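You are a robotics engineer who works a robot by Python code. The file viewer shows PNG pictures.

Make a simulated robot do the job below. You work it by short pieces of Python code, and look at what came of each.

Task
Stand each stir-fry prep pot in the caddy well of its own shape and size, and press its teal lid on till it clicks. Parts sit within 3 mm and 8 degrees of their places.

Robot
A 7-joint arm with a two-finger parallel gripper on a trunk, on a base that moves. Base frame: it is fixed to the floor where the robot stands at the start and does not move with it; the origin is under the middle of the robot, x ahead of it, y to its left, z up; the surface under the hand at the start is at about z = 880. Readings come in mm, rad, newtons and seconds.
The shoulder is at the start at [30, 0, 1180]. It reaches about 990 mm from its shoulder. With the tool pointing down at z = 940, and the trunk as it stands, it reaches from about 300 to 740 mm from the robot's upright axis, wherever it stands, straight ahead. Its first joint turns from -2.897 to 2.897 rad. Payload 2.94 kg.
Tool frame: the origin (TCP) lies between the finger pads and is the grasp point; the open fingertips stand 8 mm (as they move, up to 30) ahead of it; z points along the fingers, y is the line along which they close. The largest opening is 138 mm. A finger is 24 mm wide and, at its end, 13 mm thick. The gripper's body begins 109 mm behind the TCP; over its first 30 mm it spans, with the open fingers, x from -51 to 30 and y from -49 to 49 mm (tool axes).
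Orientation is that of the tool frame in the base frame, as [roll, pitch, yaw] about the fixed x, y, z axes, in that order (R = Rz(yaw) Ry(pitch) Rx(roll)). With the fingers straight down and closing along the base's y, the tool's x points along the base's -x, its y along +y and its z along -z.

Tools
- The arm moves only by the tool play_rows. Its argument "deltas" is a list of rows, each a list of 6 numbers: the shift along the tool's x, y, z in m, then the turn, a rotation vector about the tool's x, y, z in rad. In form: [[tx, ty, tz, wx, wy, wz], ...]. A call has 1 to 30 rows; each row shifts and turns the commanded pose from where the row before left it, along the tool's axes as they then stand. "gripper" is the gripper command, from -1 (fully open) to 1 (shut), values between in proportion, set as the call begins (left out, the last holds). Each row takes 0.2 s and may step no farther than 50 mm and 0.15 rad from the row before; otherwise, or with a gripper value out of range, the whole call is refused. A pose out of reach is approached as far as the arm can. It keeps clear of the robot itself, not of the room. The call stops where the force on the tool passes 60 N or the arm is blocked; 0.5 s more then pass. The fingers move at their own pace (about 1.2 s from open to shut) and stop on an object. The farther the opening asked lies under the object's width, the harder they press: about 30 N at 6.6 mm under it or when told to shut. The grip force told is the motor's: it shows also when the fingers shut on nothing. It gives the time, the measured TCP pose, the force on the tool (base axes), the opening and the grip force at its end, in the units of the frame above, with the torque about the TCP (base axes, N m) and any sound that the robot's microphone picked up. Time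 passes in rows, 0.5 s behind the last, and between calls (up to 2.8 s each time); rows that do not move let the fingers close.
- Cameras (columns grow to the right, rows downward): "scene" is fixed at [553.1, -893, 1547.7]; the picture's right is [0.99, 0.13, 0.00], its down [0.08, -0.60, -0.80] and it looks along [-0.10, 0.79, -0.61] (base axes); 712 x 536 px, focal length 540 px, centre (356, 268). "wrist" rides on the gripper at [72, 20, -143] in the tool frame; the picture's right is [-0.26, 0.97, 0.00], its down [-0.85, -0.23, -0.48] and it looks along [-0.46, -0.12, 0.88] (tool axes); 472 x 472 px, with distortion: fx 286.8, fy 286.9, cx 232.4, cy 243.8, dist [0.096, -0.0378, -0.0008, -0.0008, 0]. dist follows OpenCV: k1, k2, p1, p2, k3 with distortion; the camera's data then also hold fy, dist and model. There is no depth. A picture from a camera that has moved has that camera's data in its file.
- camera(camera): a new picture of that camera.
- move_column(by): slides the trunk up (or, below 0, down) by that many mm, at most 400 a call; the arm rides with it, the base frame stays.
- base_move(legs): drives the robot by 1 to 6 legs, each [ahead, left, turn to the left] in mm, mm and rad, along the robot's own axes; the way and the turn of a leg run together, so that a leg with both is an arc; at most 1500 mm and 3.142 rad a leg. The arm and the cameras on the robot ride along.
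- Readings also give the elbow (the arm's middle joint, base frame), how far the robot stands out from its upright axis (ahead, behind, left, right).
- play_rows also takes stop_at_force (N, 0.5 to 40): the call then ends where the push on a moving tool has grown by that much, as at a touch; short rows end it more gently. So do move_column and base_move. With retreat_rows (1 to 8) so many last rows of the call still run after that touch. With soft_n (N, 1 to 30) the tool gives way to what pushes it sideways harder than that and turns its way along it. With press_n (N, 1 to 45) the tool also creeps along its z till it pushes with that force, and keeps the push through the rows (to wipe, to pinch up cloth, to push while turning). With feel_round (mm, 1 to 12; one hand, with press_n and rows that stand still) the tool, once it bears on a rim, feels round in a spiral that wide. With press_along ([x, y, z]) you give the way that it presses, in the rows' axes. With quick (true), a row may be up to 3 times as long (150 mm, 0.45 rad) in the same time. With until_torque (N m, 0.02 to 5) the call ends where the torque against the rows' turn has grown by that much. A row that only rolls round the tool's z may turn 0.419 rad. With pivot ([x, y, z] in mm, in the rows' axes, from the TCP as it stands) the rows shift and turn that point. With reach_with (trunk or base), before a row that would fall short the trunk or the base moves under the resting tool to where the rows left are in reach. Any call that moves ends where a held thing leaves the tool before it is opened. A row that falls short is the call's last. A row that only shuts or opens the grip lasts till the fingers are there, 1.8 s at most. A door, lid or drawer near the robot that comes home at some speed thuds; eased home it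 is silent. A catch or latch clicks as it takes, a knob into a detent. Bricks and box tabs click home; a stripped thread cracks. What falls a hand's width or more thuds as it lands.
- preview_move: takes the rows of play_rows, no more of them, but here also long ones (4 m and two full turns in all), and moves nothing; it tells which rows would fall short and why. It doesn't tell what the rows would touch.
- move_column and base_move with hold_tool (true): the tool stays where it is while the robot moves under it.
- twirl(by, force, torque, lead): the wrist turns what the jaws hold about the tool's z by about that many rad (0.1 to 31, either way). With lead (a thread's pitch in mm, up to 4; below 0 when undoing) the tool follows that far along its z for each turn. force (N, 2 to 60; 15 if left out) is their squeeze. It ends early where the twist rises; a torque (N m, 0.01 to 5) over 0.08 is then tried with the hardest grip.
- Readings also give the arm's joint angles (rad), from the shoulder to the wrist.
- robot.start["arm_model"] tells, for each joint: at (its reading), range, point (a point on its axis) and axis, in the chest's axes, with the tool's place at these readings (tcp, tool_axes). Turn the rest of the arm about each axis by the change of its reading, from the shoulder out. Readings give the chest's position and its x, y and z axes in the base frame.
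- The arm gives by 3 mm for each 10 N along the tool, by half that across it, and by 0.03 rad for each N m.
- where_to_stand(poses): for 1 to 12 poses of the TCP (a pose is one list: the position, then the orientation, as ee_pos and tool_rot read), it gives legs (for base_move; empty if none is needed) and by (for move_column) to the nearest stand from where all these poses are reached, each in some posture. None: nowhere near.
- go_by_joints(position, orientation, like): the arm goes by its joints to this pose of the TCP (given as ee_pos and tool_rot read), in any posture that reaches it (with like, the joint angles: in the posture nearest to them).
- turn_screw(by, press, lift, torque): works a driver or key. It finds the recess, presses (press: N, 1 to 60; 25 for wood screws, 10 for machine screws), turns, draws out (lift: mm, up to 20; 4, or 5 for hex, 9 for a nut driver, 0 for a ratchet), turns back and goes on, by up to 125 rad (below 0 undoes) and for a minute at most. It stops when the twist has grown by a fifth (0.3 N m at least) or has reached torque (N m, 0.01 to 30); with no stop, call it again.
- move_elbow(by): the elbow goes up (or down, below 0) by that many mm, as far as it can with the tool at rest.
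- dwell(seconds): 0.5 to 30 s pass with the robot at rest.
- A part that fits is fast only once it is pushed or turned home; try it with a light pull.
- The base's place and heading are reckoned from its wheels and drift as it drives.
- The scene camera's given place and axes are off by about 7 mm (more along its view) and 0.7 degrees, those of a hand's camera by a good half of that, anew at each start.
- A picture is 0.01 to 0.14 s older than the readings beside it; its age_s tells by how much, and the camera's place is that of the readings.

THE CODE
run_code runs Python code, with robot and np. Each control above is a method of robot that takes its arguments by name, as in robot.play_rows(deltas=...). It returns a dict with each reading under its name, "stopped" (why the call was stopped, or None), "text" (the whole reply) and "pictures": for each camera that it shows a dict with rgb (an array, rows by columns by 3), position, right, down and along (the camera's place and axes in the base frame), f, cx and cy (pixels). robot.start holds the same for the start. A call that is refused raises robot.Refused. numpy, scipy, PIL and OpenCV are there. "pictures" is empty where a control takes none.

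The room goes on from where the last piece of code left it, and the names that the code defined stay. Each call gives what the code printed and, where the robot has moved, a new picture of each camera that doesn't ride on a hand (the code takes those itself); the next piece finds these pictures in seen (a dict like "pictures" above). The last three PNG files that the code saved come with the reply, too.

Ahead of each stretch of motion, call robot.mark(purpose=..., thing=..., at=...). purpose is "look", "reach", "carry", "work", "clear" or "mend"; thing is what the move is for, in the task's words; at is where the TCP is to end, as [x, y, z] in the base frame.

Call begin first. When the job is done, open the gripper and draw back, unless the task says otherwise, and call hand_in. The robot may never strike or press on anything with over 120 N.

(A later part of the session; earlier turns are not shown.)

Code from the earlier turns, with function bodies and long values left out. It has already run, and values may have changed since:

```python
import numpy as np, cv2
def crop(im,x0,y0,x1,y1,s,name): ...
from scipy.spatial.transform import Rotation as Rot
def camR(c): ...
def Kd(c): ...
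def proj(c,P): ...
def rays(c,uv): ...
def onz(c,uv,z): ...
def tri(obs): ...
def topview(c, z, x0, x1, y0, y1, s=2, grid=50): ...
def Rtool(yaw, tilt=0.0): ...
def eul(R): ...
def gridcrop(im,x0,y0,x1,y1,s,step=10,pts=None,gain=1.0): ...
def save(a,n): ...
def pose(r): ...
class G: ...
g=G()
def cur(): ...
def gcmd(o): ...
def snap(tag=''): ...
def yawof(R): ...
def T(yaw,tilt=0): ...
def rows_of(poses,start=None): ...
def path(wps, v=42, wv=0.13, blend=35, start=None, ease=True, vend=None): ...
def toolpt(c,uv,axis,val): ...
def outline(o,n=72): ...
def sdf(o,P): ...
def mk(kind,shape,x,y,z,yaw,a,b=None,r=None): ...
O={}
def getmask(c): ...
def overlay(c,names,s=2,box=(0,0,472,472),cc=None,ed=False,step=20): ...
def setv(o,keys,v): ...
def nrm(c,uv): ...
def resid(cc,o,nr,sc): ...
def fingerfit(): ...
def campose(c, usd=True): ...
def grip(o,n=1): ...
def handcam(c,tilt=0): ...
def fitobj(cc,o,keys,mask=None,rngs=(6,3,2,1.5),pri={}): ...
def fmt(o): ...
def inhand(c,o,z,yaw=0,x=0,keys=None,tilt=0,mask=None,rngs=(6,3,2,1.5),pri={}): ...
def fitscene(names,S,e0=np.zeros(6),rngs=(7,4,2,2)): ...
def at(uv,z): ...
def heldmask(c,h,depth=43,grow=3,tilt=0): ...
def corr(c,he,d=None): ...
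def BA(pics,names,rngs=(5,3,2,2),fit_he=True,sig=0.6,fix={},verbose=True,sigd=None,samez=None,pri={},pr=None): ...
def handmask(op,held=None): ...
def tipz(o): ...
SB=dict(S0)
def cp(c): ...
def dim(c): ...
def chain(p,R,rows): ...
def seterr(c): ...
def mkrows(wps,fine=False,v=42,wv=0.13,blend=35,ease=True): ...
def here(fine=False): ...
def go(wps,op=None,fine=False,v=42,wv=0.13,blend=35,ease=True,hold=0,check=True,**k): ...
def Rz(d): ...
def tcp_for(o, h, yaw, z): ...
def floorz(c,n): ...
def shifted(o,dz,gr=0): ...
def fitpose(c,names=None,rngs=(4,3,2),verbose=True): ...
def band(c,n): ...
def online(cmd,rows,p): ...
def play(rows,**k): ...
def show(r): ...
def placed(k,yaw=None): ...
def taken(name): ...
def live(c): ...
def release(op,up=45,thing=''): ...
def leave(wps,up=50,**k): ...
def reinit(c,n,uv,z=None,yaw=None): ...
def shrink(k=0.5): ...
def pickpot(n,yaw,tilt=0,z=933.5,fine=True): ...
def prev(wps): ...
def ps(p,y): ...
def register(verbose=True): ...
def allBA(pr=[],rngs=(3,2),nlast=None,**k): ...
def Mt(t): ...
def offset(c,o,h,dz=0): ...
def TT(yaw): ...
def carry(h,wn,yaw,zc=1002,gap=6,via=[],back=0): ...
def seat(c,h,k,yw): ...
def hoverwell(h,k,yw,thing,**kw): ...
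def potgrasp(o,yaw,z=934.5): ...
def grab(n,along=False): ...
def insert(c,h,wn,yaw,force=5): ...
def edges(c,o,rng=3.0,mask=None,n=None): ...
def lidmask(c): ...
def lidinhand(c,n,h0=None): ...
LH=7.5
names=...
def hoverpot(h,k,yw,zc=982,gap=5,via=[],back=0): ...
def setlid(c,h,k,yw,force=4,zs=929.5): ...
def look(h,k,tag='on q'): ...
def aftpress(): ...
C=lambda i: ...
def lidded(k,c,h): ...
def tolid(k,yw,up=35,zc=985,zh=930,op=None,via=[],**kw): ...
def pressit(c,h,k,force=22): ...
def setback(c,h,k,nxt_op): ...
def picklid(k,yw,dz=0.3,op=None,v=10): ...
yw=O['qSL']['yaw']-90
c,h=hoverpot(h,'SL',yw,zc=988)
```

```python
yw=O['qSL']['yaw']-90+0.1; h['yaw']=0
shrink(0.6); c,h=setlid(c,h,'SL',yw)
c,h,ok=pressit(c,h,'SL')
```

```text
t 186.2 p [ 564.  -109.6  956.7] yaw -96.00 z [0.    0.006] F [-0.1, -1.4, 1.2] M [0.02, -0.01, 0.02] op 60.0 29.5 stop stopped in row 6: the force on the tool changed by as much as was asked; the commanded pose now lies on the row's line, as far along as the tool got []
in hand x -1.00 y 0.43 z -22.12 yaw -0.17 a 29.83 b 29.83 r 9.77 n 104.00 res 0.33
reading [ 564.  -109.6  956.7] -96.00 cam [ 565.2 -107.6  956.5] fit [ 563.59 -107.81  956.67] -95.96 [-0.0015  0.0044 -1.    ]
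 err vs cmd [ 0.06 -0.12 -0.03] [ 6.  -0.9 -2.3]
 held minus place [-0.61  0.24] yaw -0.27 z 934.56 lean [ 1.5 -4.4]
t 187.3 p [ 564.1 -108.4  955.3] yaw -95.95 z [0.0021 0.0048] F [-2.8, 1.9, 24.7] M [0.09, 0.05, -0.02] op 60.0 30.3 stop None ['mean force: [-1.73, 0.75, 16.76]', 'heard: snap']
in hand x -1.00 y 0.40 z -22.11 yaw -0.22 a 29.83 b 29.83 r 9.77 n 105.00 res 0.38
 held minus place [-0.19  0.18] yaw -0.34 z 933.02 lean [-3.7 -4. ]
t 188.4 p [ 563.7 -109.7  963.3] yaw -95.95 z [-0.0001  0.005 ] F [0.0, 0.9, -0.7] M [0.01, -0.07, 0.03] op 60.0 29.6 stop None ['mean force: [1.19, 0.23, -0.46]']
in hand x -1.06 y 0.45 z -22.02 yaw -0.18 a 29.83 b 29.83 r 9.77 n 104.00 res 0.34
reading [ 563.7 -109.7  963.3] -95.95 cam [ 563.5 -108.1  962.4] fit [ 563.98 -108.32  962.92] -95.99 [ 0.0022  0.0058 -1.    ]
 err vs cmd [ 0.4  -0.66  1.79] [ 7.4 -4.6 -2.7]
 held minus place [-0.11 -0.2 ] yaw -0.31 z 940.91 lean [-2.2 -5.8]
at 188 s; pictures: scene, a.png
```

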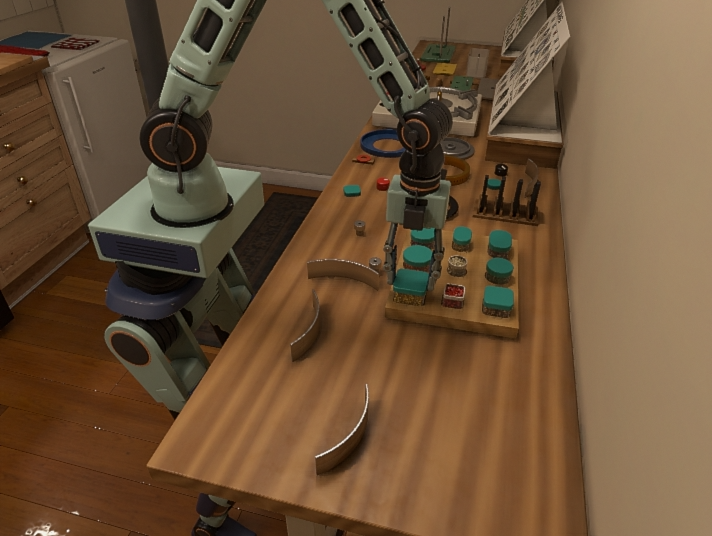

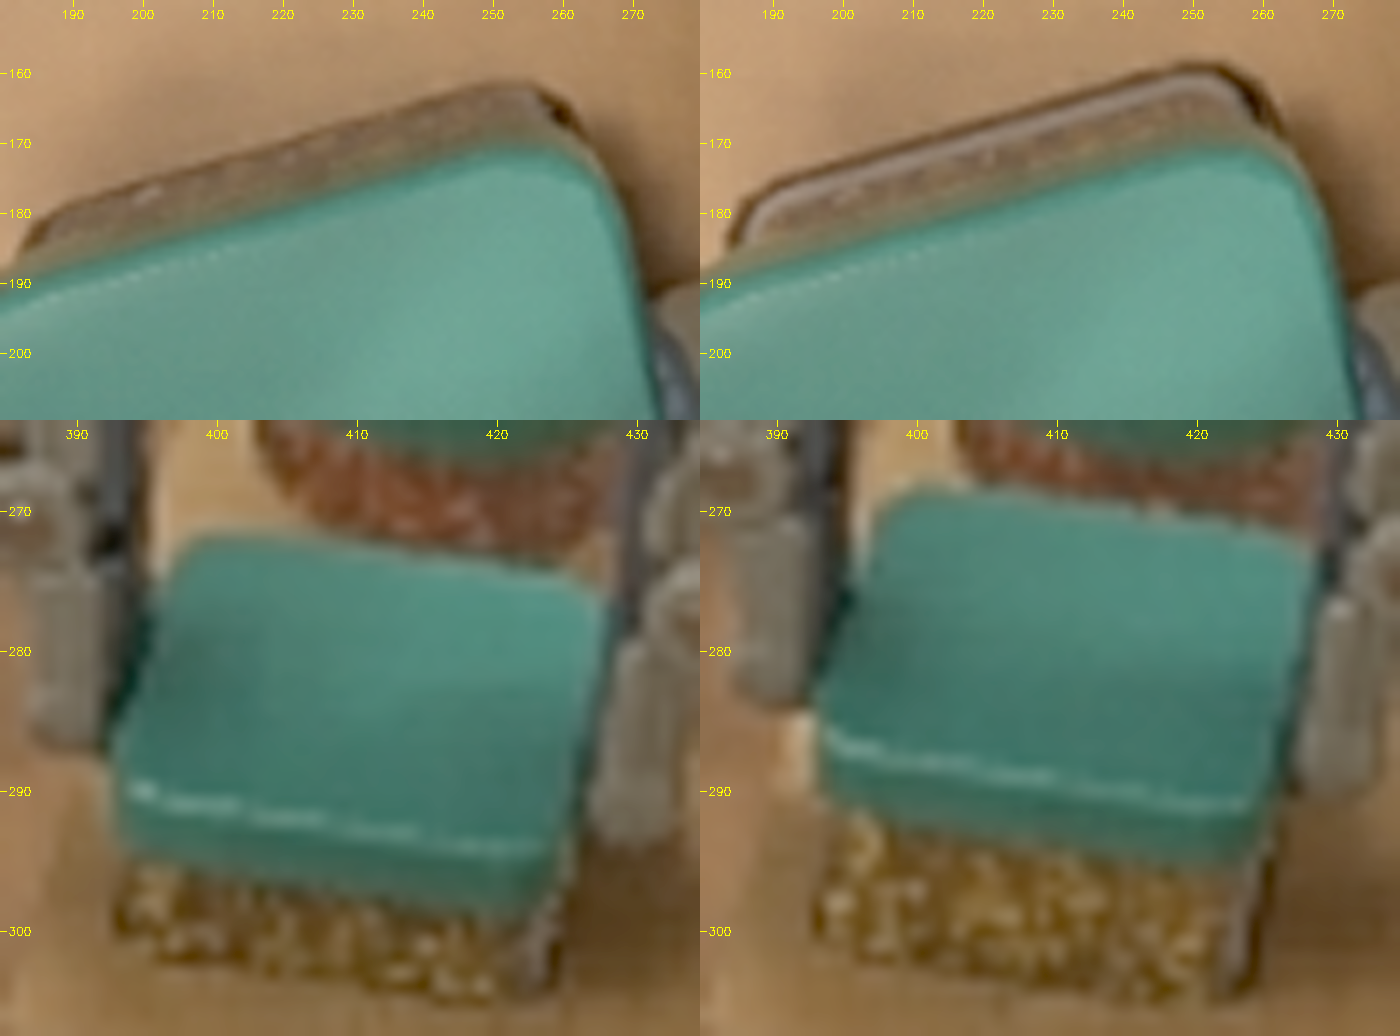

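```python
C=lambda i:corr(g.pics[i],g.he,g.pics[i]['d']); SC=corr(SB,g.he,SB['d'])
K,_=tri([(C(12),(203.3,287.5)),(SC,(383.2,180.3))]); print('knob',K,_)
o=O['lSS']; print(fmt(o)); yw=o['yaw']-90; loc=Rz(yw).T@(K-[o['x'],o['y'],0]); print('knob in hand axes',loc)
assert abs(loc[1])-15>27+15+5
setback(c,h,'SL',67)
g.emean=(np.array([0.3,0.5,-0.5]),np.array([0,-2.5,1])*1e-3)
c=tolid('SS',yw,zc=982,zh=936)
```

```text
knob [474.38650215 348.92836382 897.4060711 ] [array([0.7, 0.9]), array([-0.4,  0.2])]
x 399.22 y 311.72 z 887.79 yaw 15.09 a 20.85 b 20.85 r 9.60 n 24.00 res 0.35
knob in hand axes [-16.36779336  82.2573947  897.4060711 ]
t 188.9 p [ 564.4 -108.9  954.6] yaw -95.83 z [-0.0001  0.005 ] F [-0.3, 1.8, 3.9] M [0.01, -0.06, 0.0] op 60.0 28.9 stop None []
t 189.5 p [ 563.6 -110.3  953.9] yaw -96.00 z [ 0.0035 -0.0014] F [0.0, -1.0, 0.0] M [0.04, -0.01, -0.02] op 66.6 0.1 stop None ['mean force: [0.07, 0.38, 1.22]']
t 192.9 p [399.6 311.3 936.4] yaw -74.92 z [-0.0006 -0.0002] F [-0.4, -0.2, 0.3] M [-0.02, -0.03, 0.0] op 66.6 0.1 stop None []
he [ 1.83 -0.39 -2.71] [ 5.27 -2.81  6.48] +- [0.12 0.42 0.73] [0.35 0.33 0.33]
 pic 82 hover lSS [0.06 0.22 0.11] [-0.27  0.06 -0.03] lSS:73/0.20
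lSS x 399.24(0.20) y 311.71(0.22) z 887.77(0.85) yaw 15.06(0.28) a 20.86(0.05) r 9.67(0.23)
register [-0.01 -0.01  0.01] 0.01 mrad
reading [399.6 311.3 936.4] -74.92 cam [400.5 311.5 936.3] fit [400.63 311.19 936.33] -74.87 [-0.0011 -0.003  -1.    ]
 err vs cmd [ 1.7  -0.02 -0.17] [-3.  -1.4  1.8]
at 193 s; pictures: scene, b.png
```

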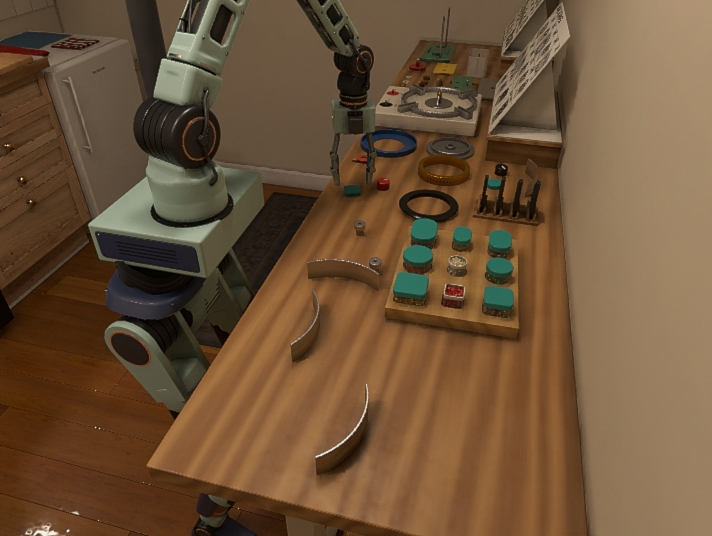

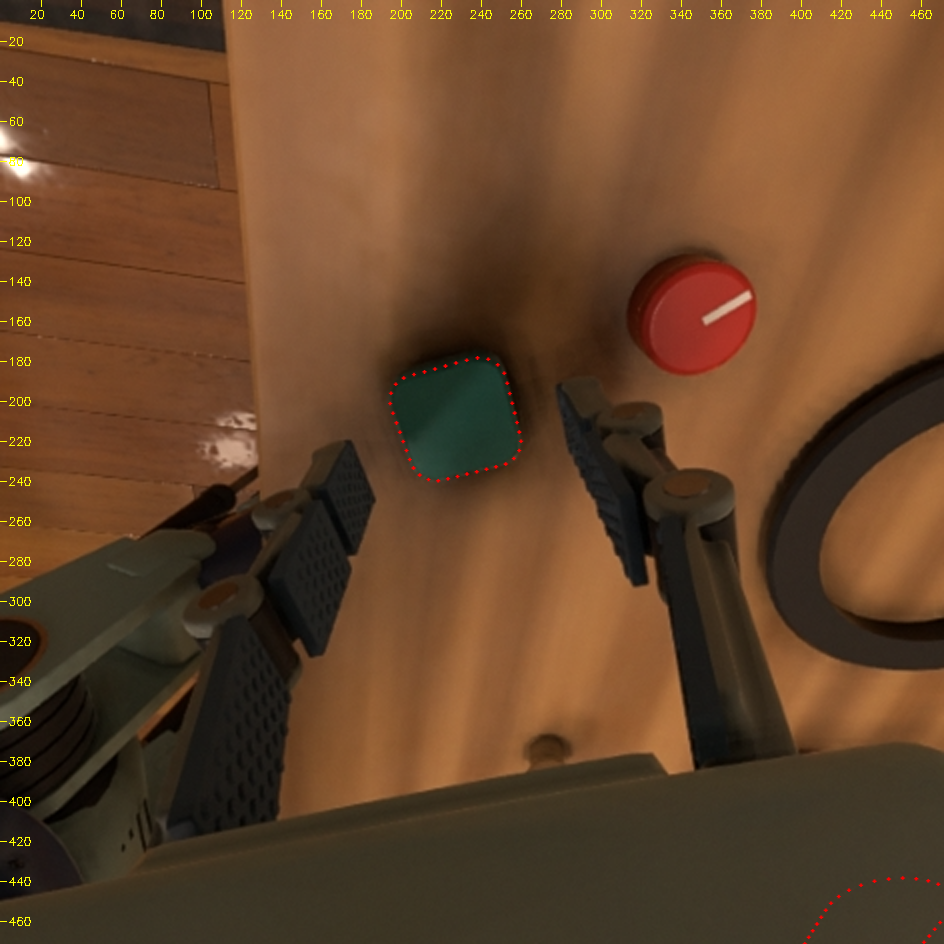

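```python
c,h=picklid('SS',O['lSS']['yaw']-90,op=54)
yw=O['qSS']['yaw']-90; print(fmt(O['qSS']))
g.emean=(np.array([0.7,-0.5,-0.5]),np.array([0,-2.5,1])*1e-3)
c,h=hoverpot(h,'SS',yw,zc=990)
```

```text
t 194.3 p [398.8 308.7 913.1] yaw -74.98 z [-0.0036  0.0073] F [0.5, 0.6, 0.0] M [-0.03, 0.03, 0.0] op 54.1 0.0 stop None []
t 195.4 p [398.9 308.7 913.2] yaw -74.98 z [-0.0036  0.0073] F [-0.1, 0.1, -0.3] M [0.03, 0.0, -0.01] op 41.8 29.7 stop None ['mean force: [0.08, 0.05, 0.12]']
in hand x -1.76 y 0.77 z -22.68 yaw -0.14 a 20.86 b 20.86 r 9.67 n 45.00 res 0.25
reading [398.9 308.7 913.2] -74.98 cam [399.6 310.9 911.7] fit [399.6  310.93 911.74] -74.84 [-0.0017  0.0061 -1.    ]
 err vs cmd [ 1.41 -0.57  1.34] [ 4.5 -0.2  3.2]
lid shoulder z 889.06
x 643.87 y -113.88 z 929.99 yaw -5.65 a 17.41 b 17.41 r 5.93 n 53.00 res 0.76
t 199.1 p [ 641.8 -115.7  966.5] yaw -95.78 z [0.002  0.0038] F [1.0, -0.4, 0.1] M [0.01, -0.01, 0.01] op 41.8 29.4 stop None []
in hand x -1.21 y 0.29 z -24.11 yaw -0.39 a 20.86 b 20.86 r 9.67 n 76.00 res 0.46
he [ 1.86 -0.4  -2.71] [ 5.32 -2.89  6.51] +- [0.12 0.42 0.73] [0.34 0.32 0.33]
 pic 84 hover qSS [ 0.77 -0.4   0.51] [ 0.78 -0.87  0.16] qRS:88/0.35 kRM:53/0.25 kRL:77/0.33 kSM:94/0.40 kSL:67/0.14
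qSS x 643.85(0.11) y -113.86(0.11) z 930.02(0.84) yaw -5.65(0.14)
register [-0.01 -0.01  0.  ] 0.01 mrad
reading [ 641.8 -115.7  966.5] -95.78 cam [ 641.3 -114.5  965.7] fit [ 641.97 -114.48  965.02] -95.69 [ 0.0019  0.0028 -1.    ]
 err vs cmd [-0.26  0.59 -0.96] [ 2.8 -4.4  0.3]
in hand x -1.22 y 0.31 z -24.13 yaw -0.40 a 20.86 b 20.86 r 9.68 n 76.00 res 0.46
 held minus place [-1.41  0.65] yaw -0.44 z 940.90 lean [-1.9 -2.8]
at 199 s; pictures: scene, c.png, b.png, a.png
```

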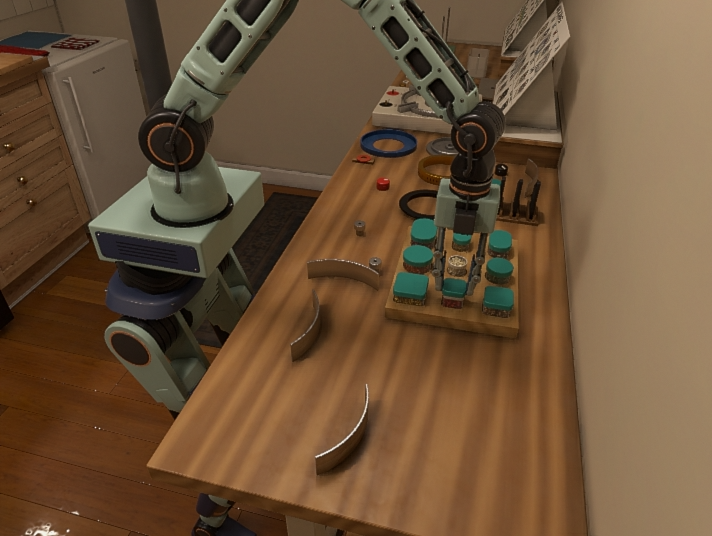

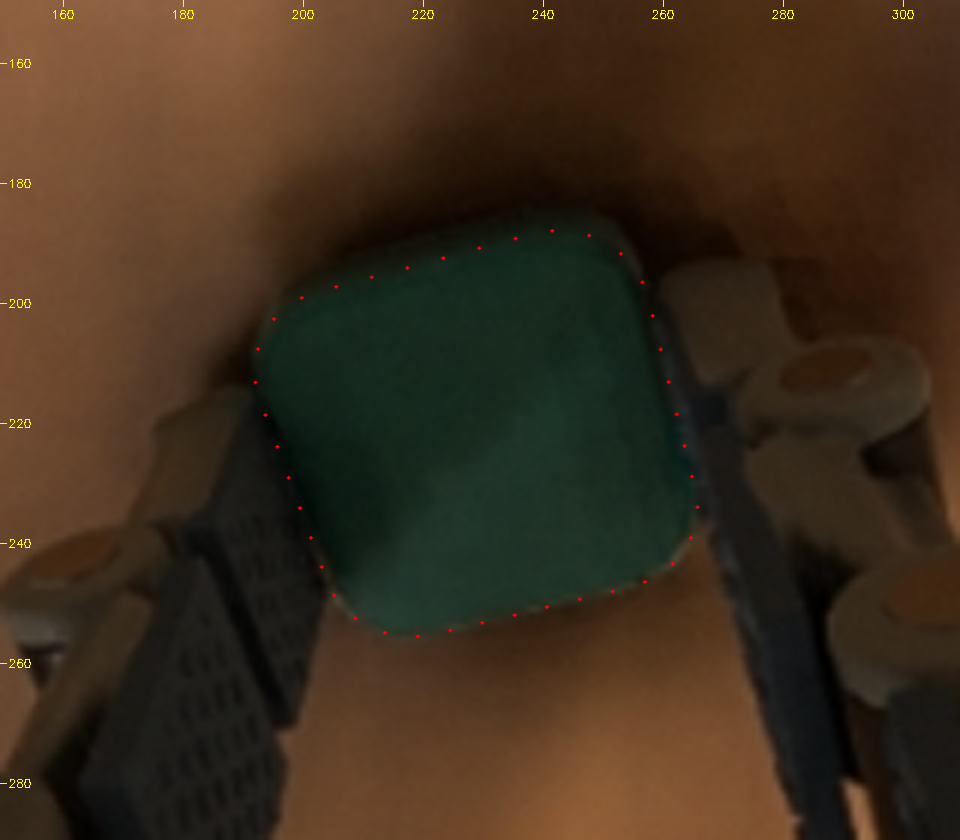

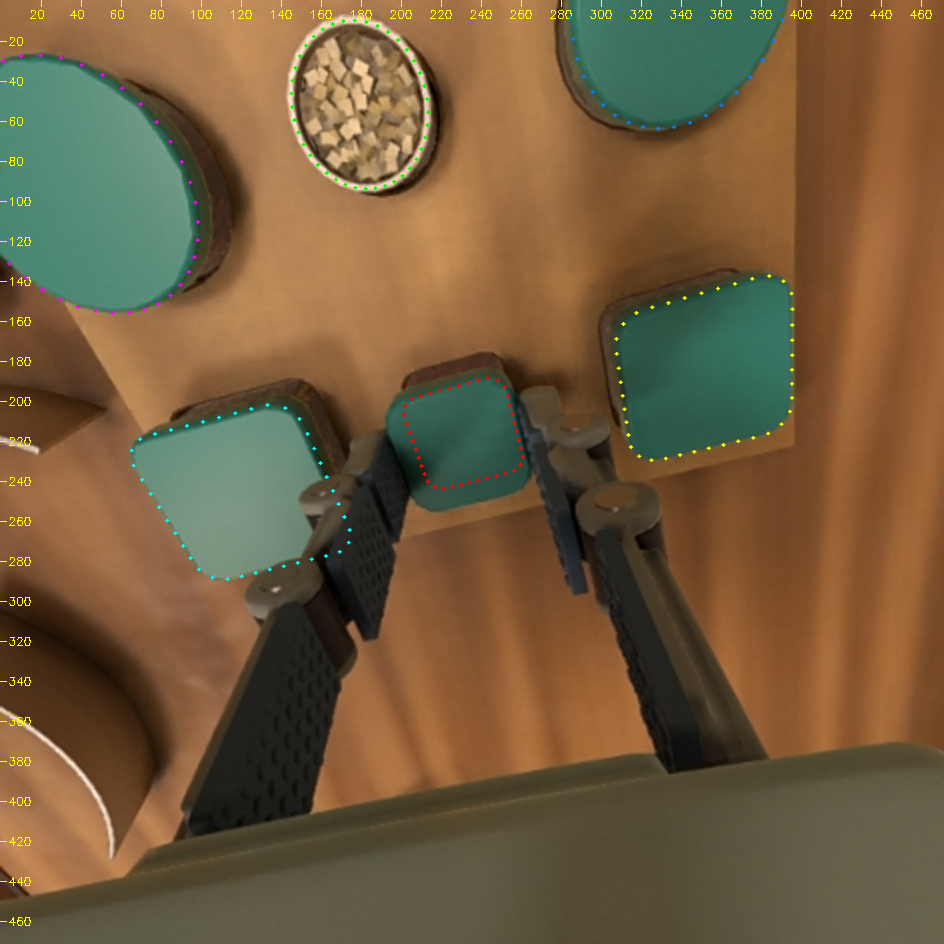

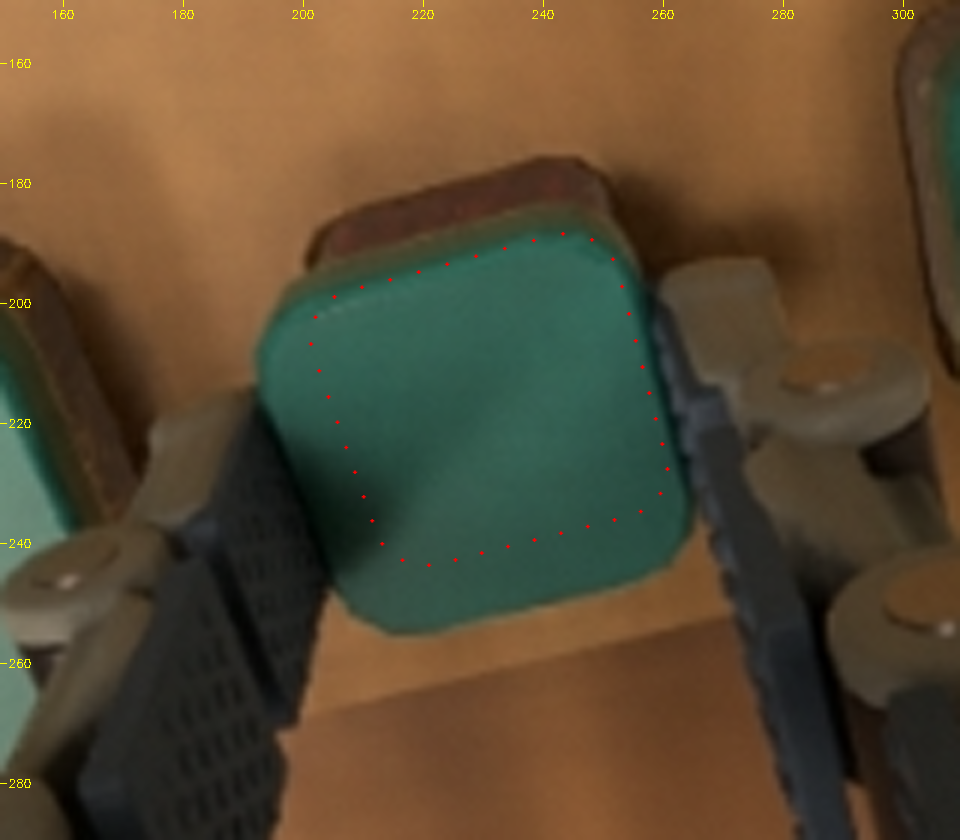

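```python
yw=O['qSS']['yaw']-90+0.1; h['yaw']=0
shrink(0.55); c,h=setlid(c,h,'SS',yw)
c,h,ok=pressit(c,h,'SS')
```

```text
t 200.7 p [ 641.  -116.1  957.8] yaw -95.78 z [-0.0002  0.004 ] F [-0.1, 0.2, 0.8] M [-0.01, -0.01, -0.01] op 41.8 29.3 stop stopped in row 5: the force on the tool changed by as much as was asked; the commanded pose now lies on the row's line, as far along as the tool got []
in hand x -1.17 y 0.19 z -24.17 yaw -0.51 a 20.86 b 20.86 r 9.68 n 74.00 res 0.54
reading [ 641.  -116.1  957.8] -95.78 cam [ 643.1 -115.6  957. ] fit [ 643.17 -115.62  957.98] -95.68 [ 0.0009  0.0025 -1.    ]
 err vs cmd [-0.09 -0.49  0.18] [ 4.1 -4.4 -1.6]
 held minus place [-0.35 -0.56] yaw -0.53 z 933.81 lean [-0.9 -2.5]
t 201.9 p [ 643.1 -116.9  957.5] yaw -95.66 z [0.0032 0.0057] F [-2.8, 0.2, 21.9] M [0.11, 0.21, -0.01] op 41.8 29.6 stop None ['mean force: [-2.06, 0.54, 16.39]', 'heard: snap']
in hand x -1.13 y 0.19 z -24.26 yaw -0.60 a 20.86 b 20.86 r 9.68 n 75.00 res 0.48
 held minus place [-0.27 -0.43] yaw -0.62 z 932.38 lean [-4.5 -5.2]
t 203.0 p [ 642.6 -116.   964.6] yaw -95.60 z [-0.0011  0.0051] F [-1.2, 2.0, 0.2] M [0.07, 0.07, -0.01] op 41.8 30.1 stop None ['mean force: [-1.11, 0.87, 0.0]']
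in hand x -1.21 y 0.28 z -24.14 yaw -0.49 a 20.86 b 20.86 r 9.68 n 76.00 res 0.47
reading [ 642.6 -116.   964.6] -95.60 cam [ 644.5 -117.   964.5] fit [ 643.55 -116.28  964.08] -95.67 [-0.002  0.007 -1.   ]
 err vs cmd [ 0.22 -1.17  1.44] [ 8.6 -1.6 -1.5]
 held minus place [ 0.04 -1.08] yaw -0.50 z 939.95 lean [ 2. -7.]
at 203 s; pictures: scene, a.png
```

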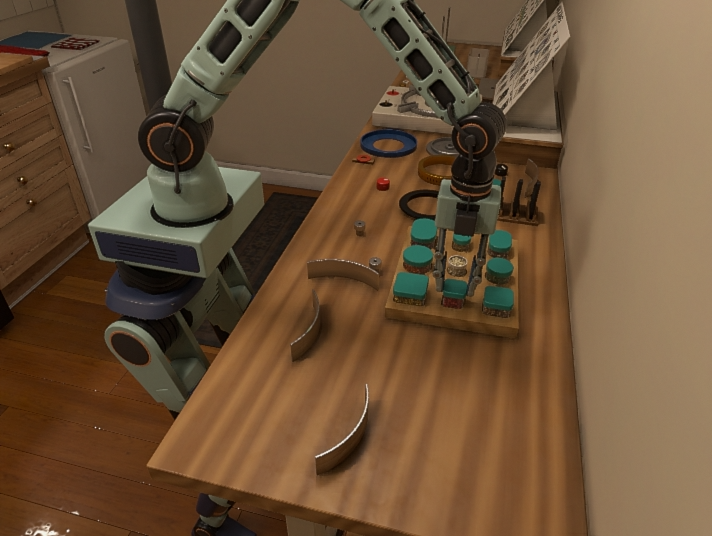

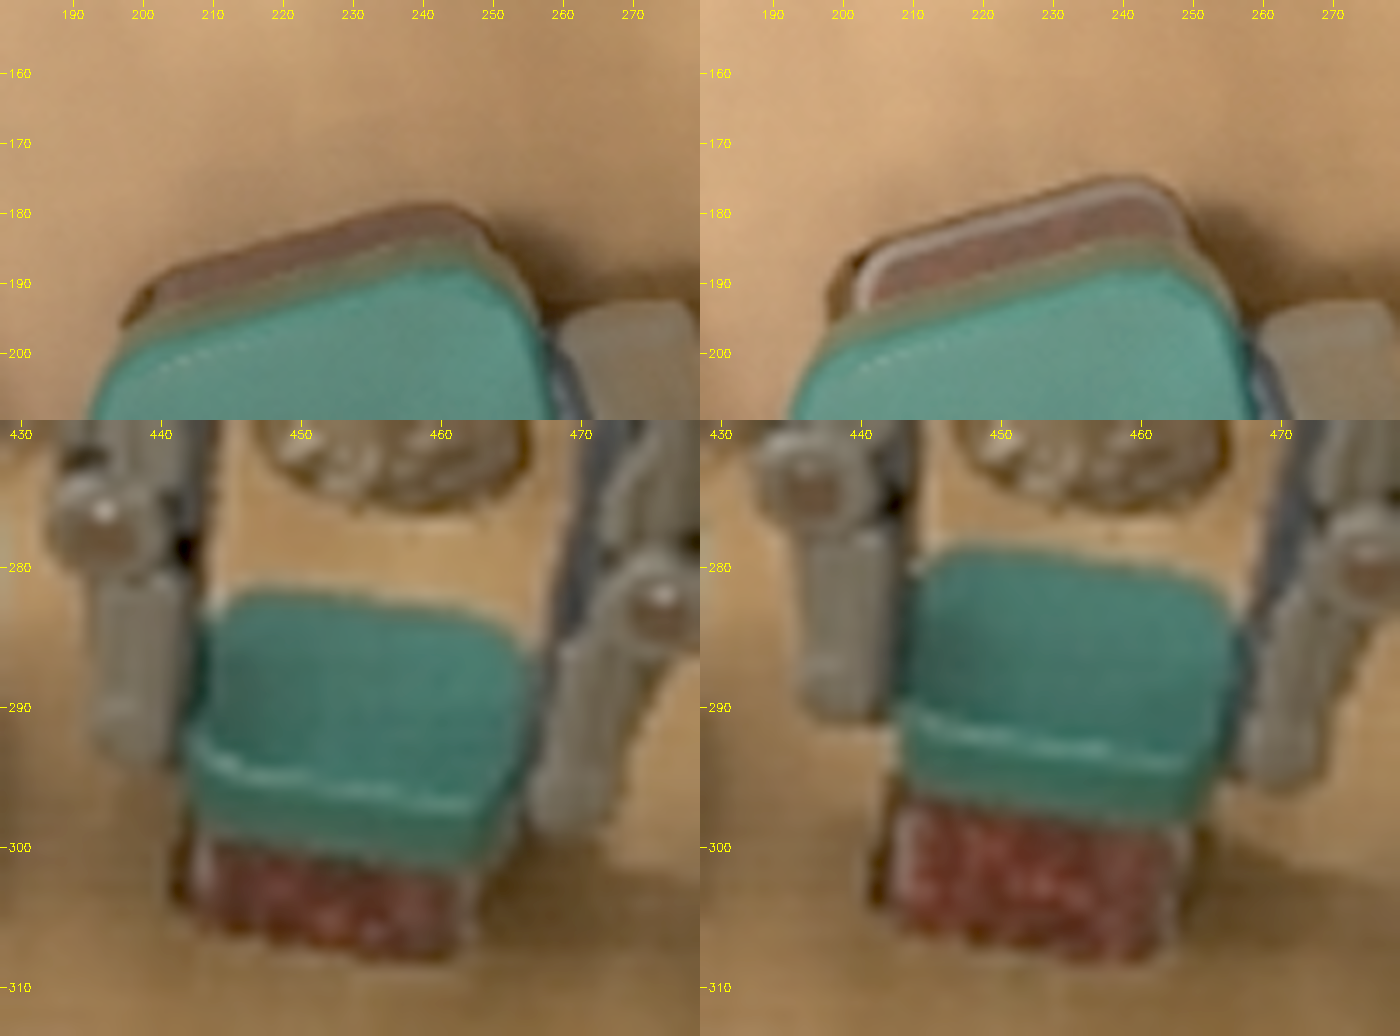

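```python
SC=corr(SB,g.he,SB['d']); sc=robot.camera(camera='scene')['pictures']['scene']
B=onz(SC,[(485.5,159.5),(557,168)],880.5); print('stand foot',B)
def onplane(uv,P0,n): r=rays(SC,uv)[0]; return SC['position']+r*((P0-SC['position'])@n/(r@n))
d=B[1]-B[0]; n_=np.array([-d[1],d[0],0]); n_/=np.linalg.norm(n_)
for uv in[(487,137),(489,132),(568,37),(530,85)]: print(uv,np.round(onplane(uv,B[0],n_)))
print('ring',onz(SC,[(418.5,168),(470,171),(444,156.5),(443,180)],900))
print('knob',onz(SC,(501,167.5),897.4),'lid',onz(SC,(494.3,182.5),888.5),'strip',onz(SC,[(525,172),(525,197),(532,180)],880.5))
save(gridcrop(sc['rgb'],400,0,600,230,4.5,step=20,gain=1.4),'a.png')
```

```text
stand foot [[747.32243445 548.28909181 880.5       ]
 [938.98654553 522.92500587 880.5       ]]
(487, 137) [741. 549. 947.]
(489, 132) [745. 549. 962.]
(568, 37) [ 890.  529. 1217.]
(530, 85) [ 826.  538. 1097.]
ring [[562.20332409 427.84994228 900.        ]
 [697.10986782 430.02873768 900.        ]
 [629.3032734  508.6067682  900.        ]
 [626.72135861 368.84766908 900.        ]]
knob [[780.75630461 468.23879746 897.4       ]] lid [[759.31956237 396.53752507 888.5       ]] strip [[848.75262443 485.47792426 880.5       ]
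 [832.34096363 345.06292949 880.5       ]
 [861.58191736 440.80311489 880.5       ]]
at 203 s; pictures: a.png
```

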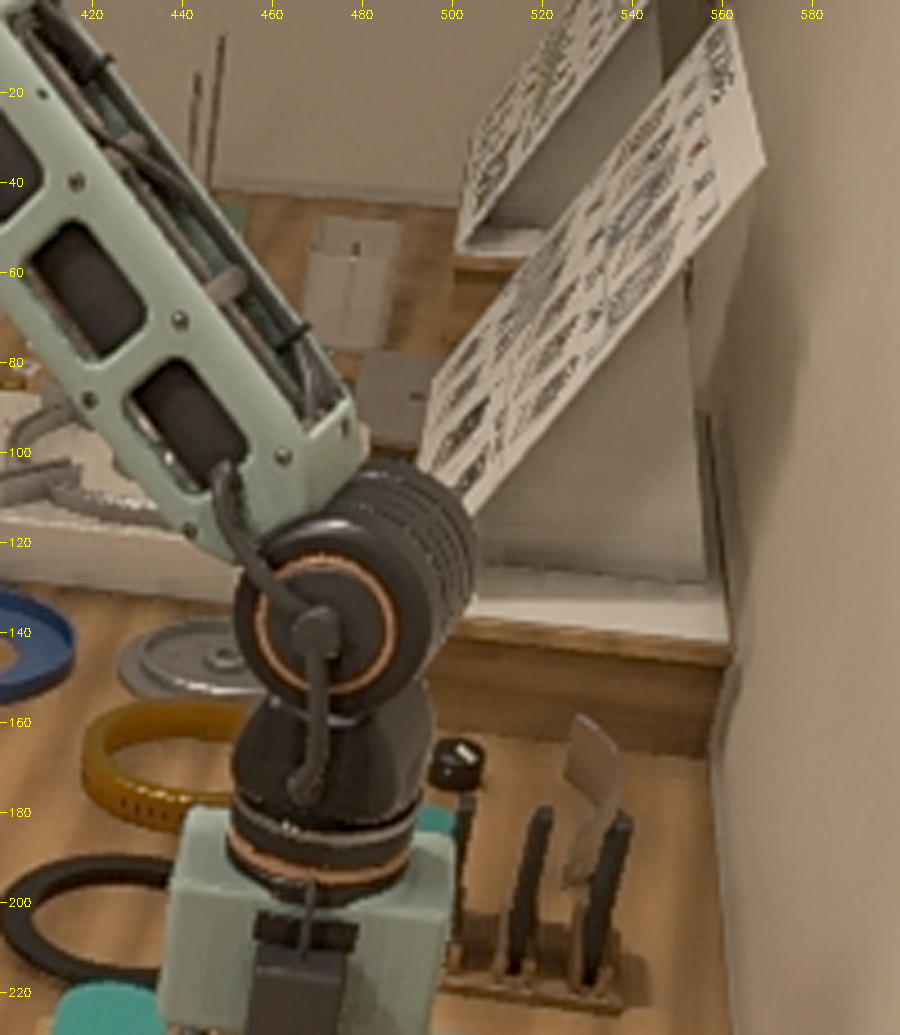

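```python
O['lRS'].update(x=759.3,y=396.5,a=20.7,b=20.7,r=20.7)
setback(c,h,'SS',55)
robot.mark(purpose='reach',thing='teal lid of the small round pot',at=[759,397,910])
p,R=here(); r=leave([(p+[8,30,80],T(-94))],up=35); c=snap('before step 2'); allBA([n for n in O if n[0]=='k']); seterr(c); cpre=c
r=robot.base_move(legs=[[0,160,0]]); g.last=r; print(r['text']); g.stand=2; g.cmd=cur()
c=snap('after step 2'); save(overlay(c,live(c)),'a.png')
```

```text
t 203.7 p [ 642.4 -117.1  957.9] yaw -95.60 z [-0.0019  0.0072] F [-2.0, 1.3, 2.8] M [0.06, 0.06, 0.0] op 41.8 29.8 stop None []
t 204.2 p [ 642.5 -117.6  957.6] yaw -95.66 z [0.0048 0.0015] F [0.8, -0.8, 0.0] M [-0.03, -0.02, -0.07] op 55.3 0.1 stop None ['mean force: [-0.52, 0.77, 0.94]']
t 205.5 p [ 649.5  -83.9 1035.7] yaw -94.06 z [-0.0025  0.0012] F [0.5, 0.7, 0.6] M [-0.01, 0.02, -0.03] op 55.3 0.1 stop None []
he [ 1.88 -0.37 -2.72] [ 5.47 -2.97  6.51] +- [0.11 0.42 0.73] [0.34 0.32 0.33]
 pic 88 before step 2 [ 0.16  0.16 -0.7 ] [-0.25 -0.66  0.16] qRS:55/0.10 kRM:88/0.23 kRL:92/0.30 kOL:43/0.47 kSM:40/0.22 kSL:34/0.21 kSS:56/0.18
kRM x 730.82(0.11) y -29.19(0.12) z 932.57(0.84)
kRL x 574.18(0.12) y -12.60(0.12) z 932.93(0.84)
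kOS x 662.85(0.13) y 73.07(0.13) z 933.00(0.84) yaw 84.42(0.33)
kOL x 583.60(0.23) y 81.02(0.15) z 932.90(0.86) yaw 84.70(0.36)
kOM x 739.56(0.21) y 64.43(1.94) z 933.05(1.78) yaw 83.24(0.41)
kSM x 721.48(0.19) y -121.51(0.18) z 932.76(0.88) yaw -6.05(0.21)
kSL x 564.97(0.35) y -107.38(0.17) z 932.68(0.98) yaw -5.79(0.26)
kSS x 643.24(0.27) y -116.10(0.56) z 930.93(1.53) yaw -5.30(1.01)
register [-0.   -0.    0.01] -0.00 mrad
reading [ 649.5  -83.9 1035.7] -94.06 cam [ 649.7  -84.4 1034.2] fit [ 649.8   -84.22 1034.87] -93.98 [-0.0024 -0.0004 -1.    ]
 err vs cmd [-1.24  0.66 -1.46] [-0.4 -0.1  1.4]
clock: 207.6
ee_pos: [667.8, 74.4, 1035.7]
tool_rot: [-3.137, -0.001, 1.499]
contact_force: [0.5, 0.7, 0.2]
moment: [0.0, 0.02, -0.03]
opening: 55.3
finger_force: 0.1
joint angles: [-0.379, 0.513, -0.405, 1.709, 0.237, 0.97, 1.407]
elbow: [369.1, 136.8, 1478.2]
trunk travel left (down, up): [-401.0, 53.0]
robot x, y, heading: [133.9, 97.4, -0.117]
stands out: [580.0, 283.0, 283.0, 283.0]
chest position: [137.3, 101.0, 1180.0]
chest axes: [[0.9929, -0.1193, 0.0], [0.1193, 0.9929, 0.0003], [0.0, -0.0003, 1.0]]
at 208 s; pictures: scene, a.png
```

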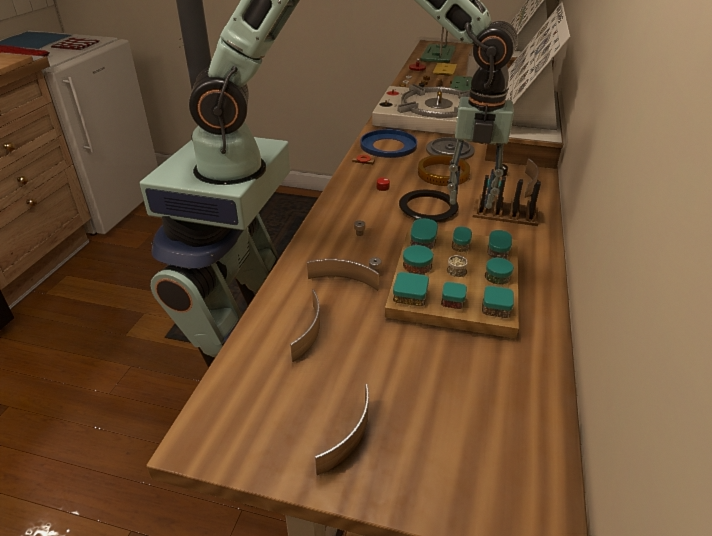

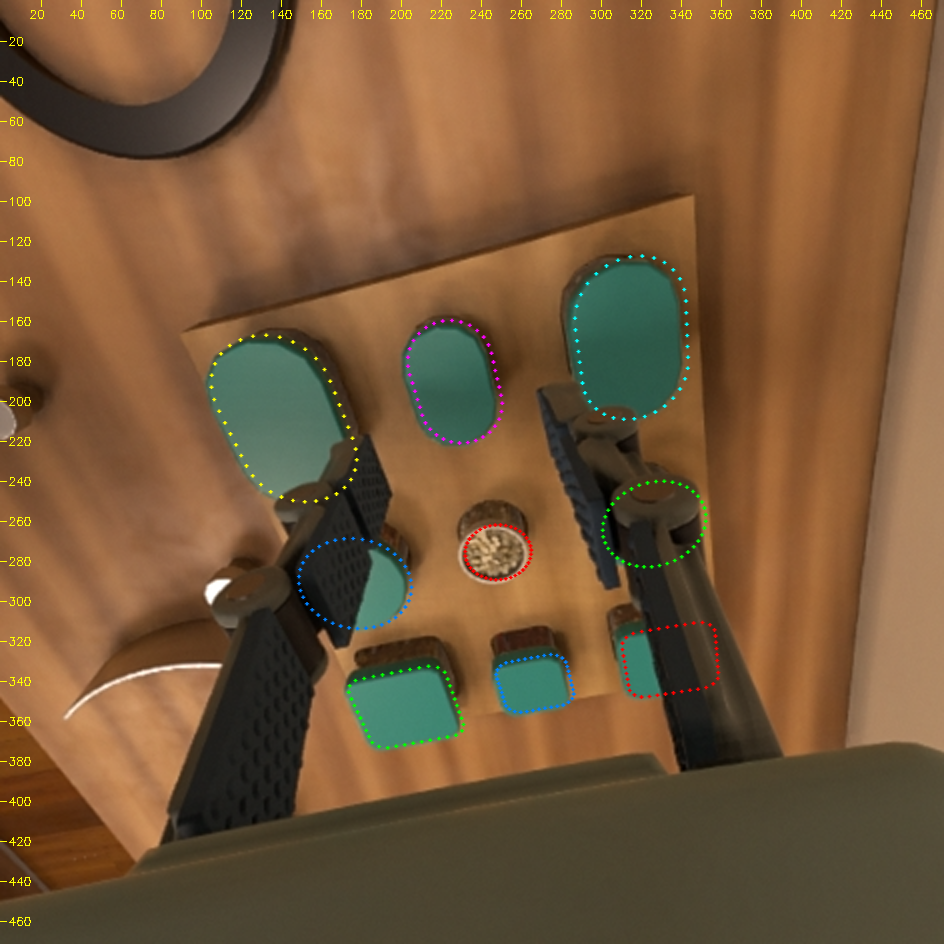

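```python
e0=g.efit
c['sigd']=np.array([5,5,5,.01,.01,.01]); fitpose(c,rngs=(6,4,3,2)); register(); c.pop('sigd')
allBA(['qRS']+[n for n in O if n[0]=='k']); p,R=campose(c); g.cmd=(p-e0[0],Rot.from_rotvec(-e0[1]).as_matrix()@R); seterr(c)
g.emean=(np.array([0.,0.8,-0.7]),np.array([0.5,-2,1])*1e-3)
o=O['lRS']; print(fmt(o))
r=go([((o['x'],o['y'],1034),TT(-90)),((o['x'],o['y'],960),TT(-90))],blend=25); c=snap('hover lRS')
save(overlay(c,live(c)),'a.png')
```

```text
pic 89 after step 2 [ 4.04 -1.38 -0.69] [ 1.66 -5.63 -1.95] qRS:35/0.19 kRL:19/0.36 kOS:63/0.36 kOL:60/0.30 kOM:60/0.37 kSL:52/0.26 kSS:41/0.34
register [ 4.32  0.11 -0.03] -0.97 mrad
he [ 1.86 -0.39 -2.68] [ 5.45 -3.04  6.53] +- [0.11 0.42 0.73] [0.34 0.32 0.33]
 pic 89 after step 2 [-0.98 -0.28 -0.05] [ 0.4  -1.55 -0.89] qRS:35/0.05 kRL:19/0.33 kOS:63/0.35 kOL:60/0.23 kOM:58/0.46 kSL:52/0.24 kSS:41/0.30
qRS x 647.63(0.11) y -20.83(0.11) z 929.87(0.83)
kRM x 726.67(0.11) y -29.31(0.12) z 932.54(0.84)
kRL x 569.98(0.12) y -12.85(0.12) z 932.88(0.84)
kOS x 658.64(0.12) y 72.92(0.13) z 932.98(0.84) yaw 84.48(0.31)
kOL x 579.33(0.20) y 80.73(0.15) z 932.84(0.86) yaw 84.65(0.31)
kOM x 735.35(0.17) y 64.18(0.29) z 932.96(0.91) yaw 83.41(0.37)
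kSM x 717.43(0.18) y -121.66(0.18) z 932.72(0.88) yaw -5.99(0.21)
kSL x 560.93(0.24) y -107.66(0.16) z 932.76(0.89) yaw -5.69(0.24)
kSS x 639.34(0.20) y -115.95(0.35) z 932.02(0.98) yaw -5.49(0.84)
register [-0.83  0.58 -0.03] 0.05 mrad
reading [ 667.8   74.4 1035.7] -94.11 cam [ 666.4   74.7 1035.3] fit [ 666.19   74.83 1035.24] -94.14 [-0.0044  0.0018 -1.    ]
 err vs cmd [-1.24  0.66 -1.46] [-0.4 -0.1  1.4]
x 755.58 y 395.87 z 887.79 yaw 0.00 a 20.70 b 20.70 r 20.70 n 24.00 res 0.74
t 210.4 p [754.6 396.  957. ] yaw -89.99 z [ 0.0016 -0.003 ] F [-0.1, -0.6, -0.5] M [-0.01, -0.01, -0.01] op 55.3 0.0 stop None []
at 210 s; pictures: scene, a.png
```

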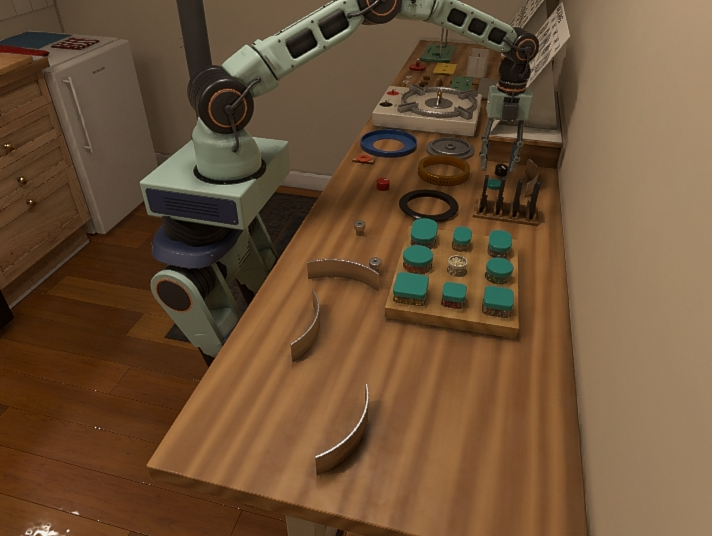

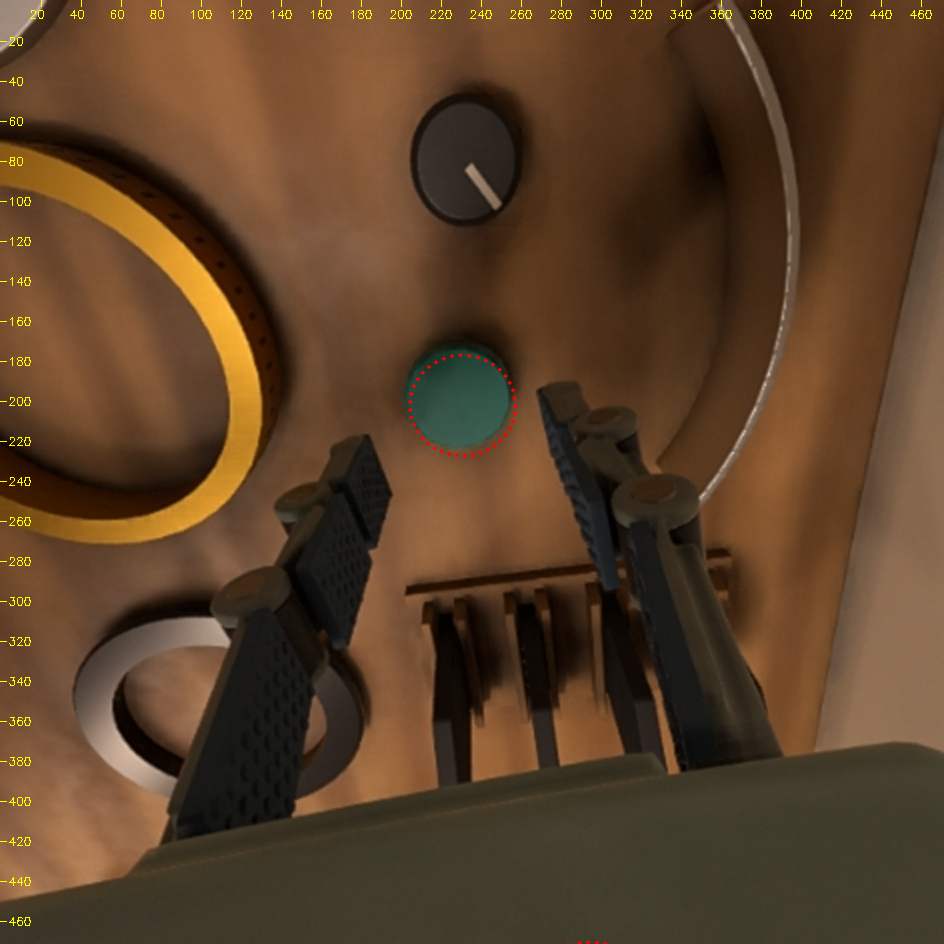

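```python
reinit(c,'lRS',(229.5,199),887.8)
allBA(['lRS'],rngs=(3,2),pri={'lRS':{'a':(20.7,0.1)}}); seterr(c)
c,h=picklid('RS',-90,dz=0.2,v=16)
o=O['qRS']; yw=-95.7
g.emean=(np.array([0.,0.0,-0.7]),np.array([0.5,-2,1])*1e-3)
def hoverpot2(h,k,yw,gap=5):
    o=O['q'+k]; q=tcp_for(o,h,yw,930.0+gap+LH-h['z']); p,R=here()
    robot.mark(purpose='carry',thing='teal lid of the %s pot'%names[k],at=(q-[0,0,gap+5]).tolist())
    r=go([(np.r_[p[:2],1030],R),(np.r_[705,190,1030],TT(-93)),(np.r_[q[:2],998],TT(yw)),(q,TT(yw))],blend=22)
    c=snap('hover q'+k); h=lidinhand(c,'l'+k,h); allBA(['q'+k],rngs=(4,2)); seterr(c); h=lidinhand(c,'l'+k,h); offset(c,O['q'+k],h,LH)
    save(overlay(c,live(c)),'b.png'); save(overlay(c,['q'+k],6,(150,150,310,290)),'a.png'); return c,h
c,h=hoverpot2(h,'RS',yw)
```

```text
lRS x 754.59 y 399.25 z 887.80 yaw 0.00 a 20.70 b 20.70 r 20.70 n 60.00 res 0.22
he [ 1.87 -0.4  -2.69] [ 5.44 -3.    6.51] +- [0.11 0.42 0.73] [0.34 0.32 0.33]
 pic 90 hover lRS [ 0.    0.01 -0.02] [-0.05 -0.03 -0.02] lRS:60/0.24
lRS x 754.58(0.60) y 399.21(0.63) z 887.80(0.84) a 20.69(0.07)
register [-0.14  0.1  -0.01] 0.07 mrad
reading [754.6 396.  957. ] -89.99 cam [755.2 397.7 957.5] fit [755.37 397.57 957.59] -90.03 [ 0.0011 -0.0038 -1.    ]
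 err vs cmd [-0.21  2.5  -3.11] [-3.3 -3.1  0.4]
t 211.7 p [754.8 397.5 909.3] yaw -89.99 z [ 0.0036 -0.003 ] F [-0.2, 0.1, 0.0] M [0.01, 0.0, 0.02] op 55.3 0.0 stop None []
t 212.5 p [754.6 397.4 909.1] yaw -89.99 z [ 0.0036 -0.003 ] F [0.0, 0.0, -0.2] M [-0.02, -0.04, 0.0] op 41.8 30.6 stop None ['mean force: [0.29, -0.01, -0.06]']
in hand x -0.04 y -0.16 z -25.13 yaw 0.00 a 20.69 b 20.69 r 20.69 n 48.00 res 0.34
reading [754.6 397.4 909.1] -89.99 cam [755.  397.4 909.5] fit [755.05 397.36 909.53] -89.94 [ 0.004  -0.0043 -1.    ]
 err vs cmd [ 0.21 -0.01 -2.53] [-5.9 -6.6  1.7]
lid shoulder z 884.41
Traceback (most recent call last):
  File "code90", line 4, in <module>
    c,h=picklid('RS',-90,dz=0.2,v=16)
        ~~~~~~~^^^^^^^^^^^^^^^^^^^^^^
  File "code70", line 7, in picklid
    assert g.last['finger_force']>20 and abs(g.last['opening']-wd)<2 and abs(h['x'])<4 and h['z']>-25 and abs(h['yaw'])<3
           ^^^^^^^^^^^^^^^^^^^^^^^^^^^^^^^^^^^^^^^^^^^^^^^^^^^^^^^^^^^^^^^^^^^^^^^^^^^^^^^^^^^^^^^^^^^^^^^^^^^^^^^^^^^^^^
AssertionError
at 213 s; pictures: scene, c.png
```

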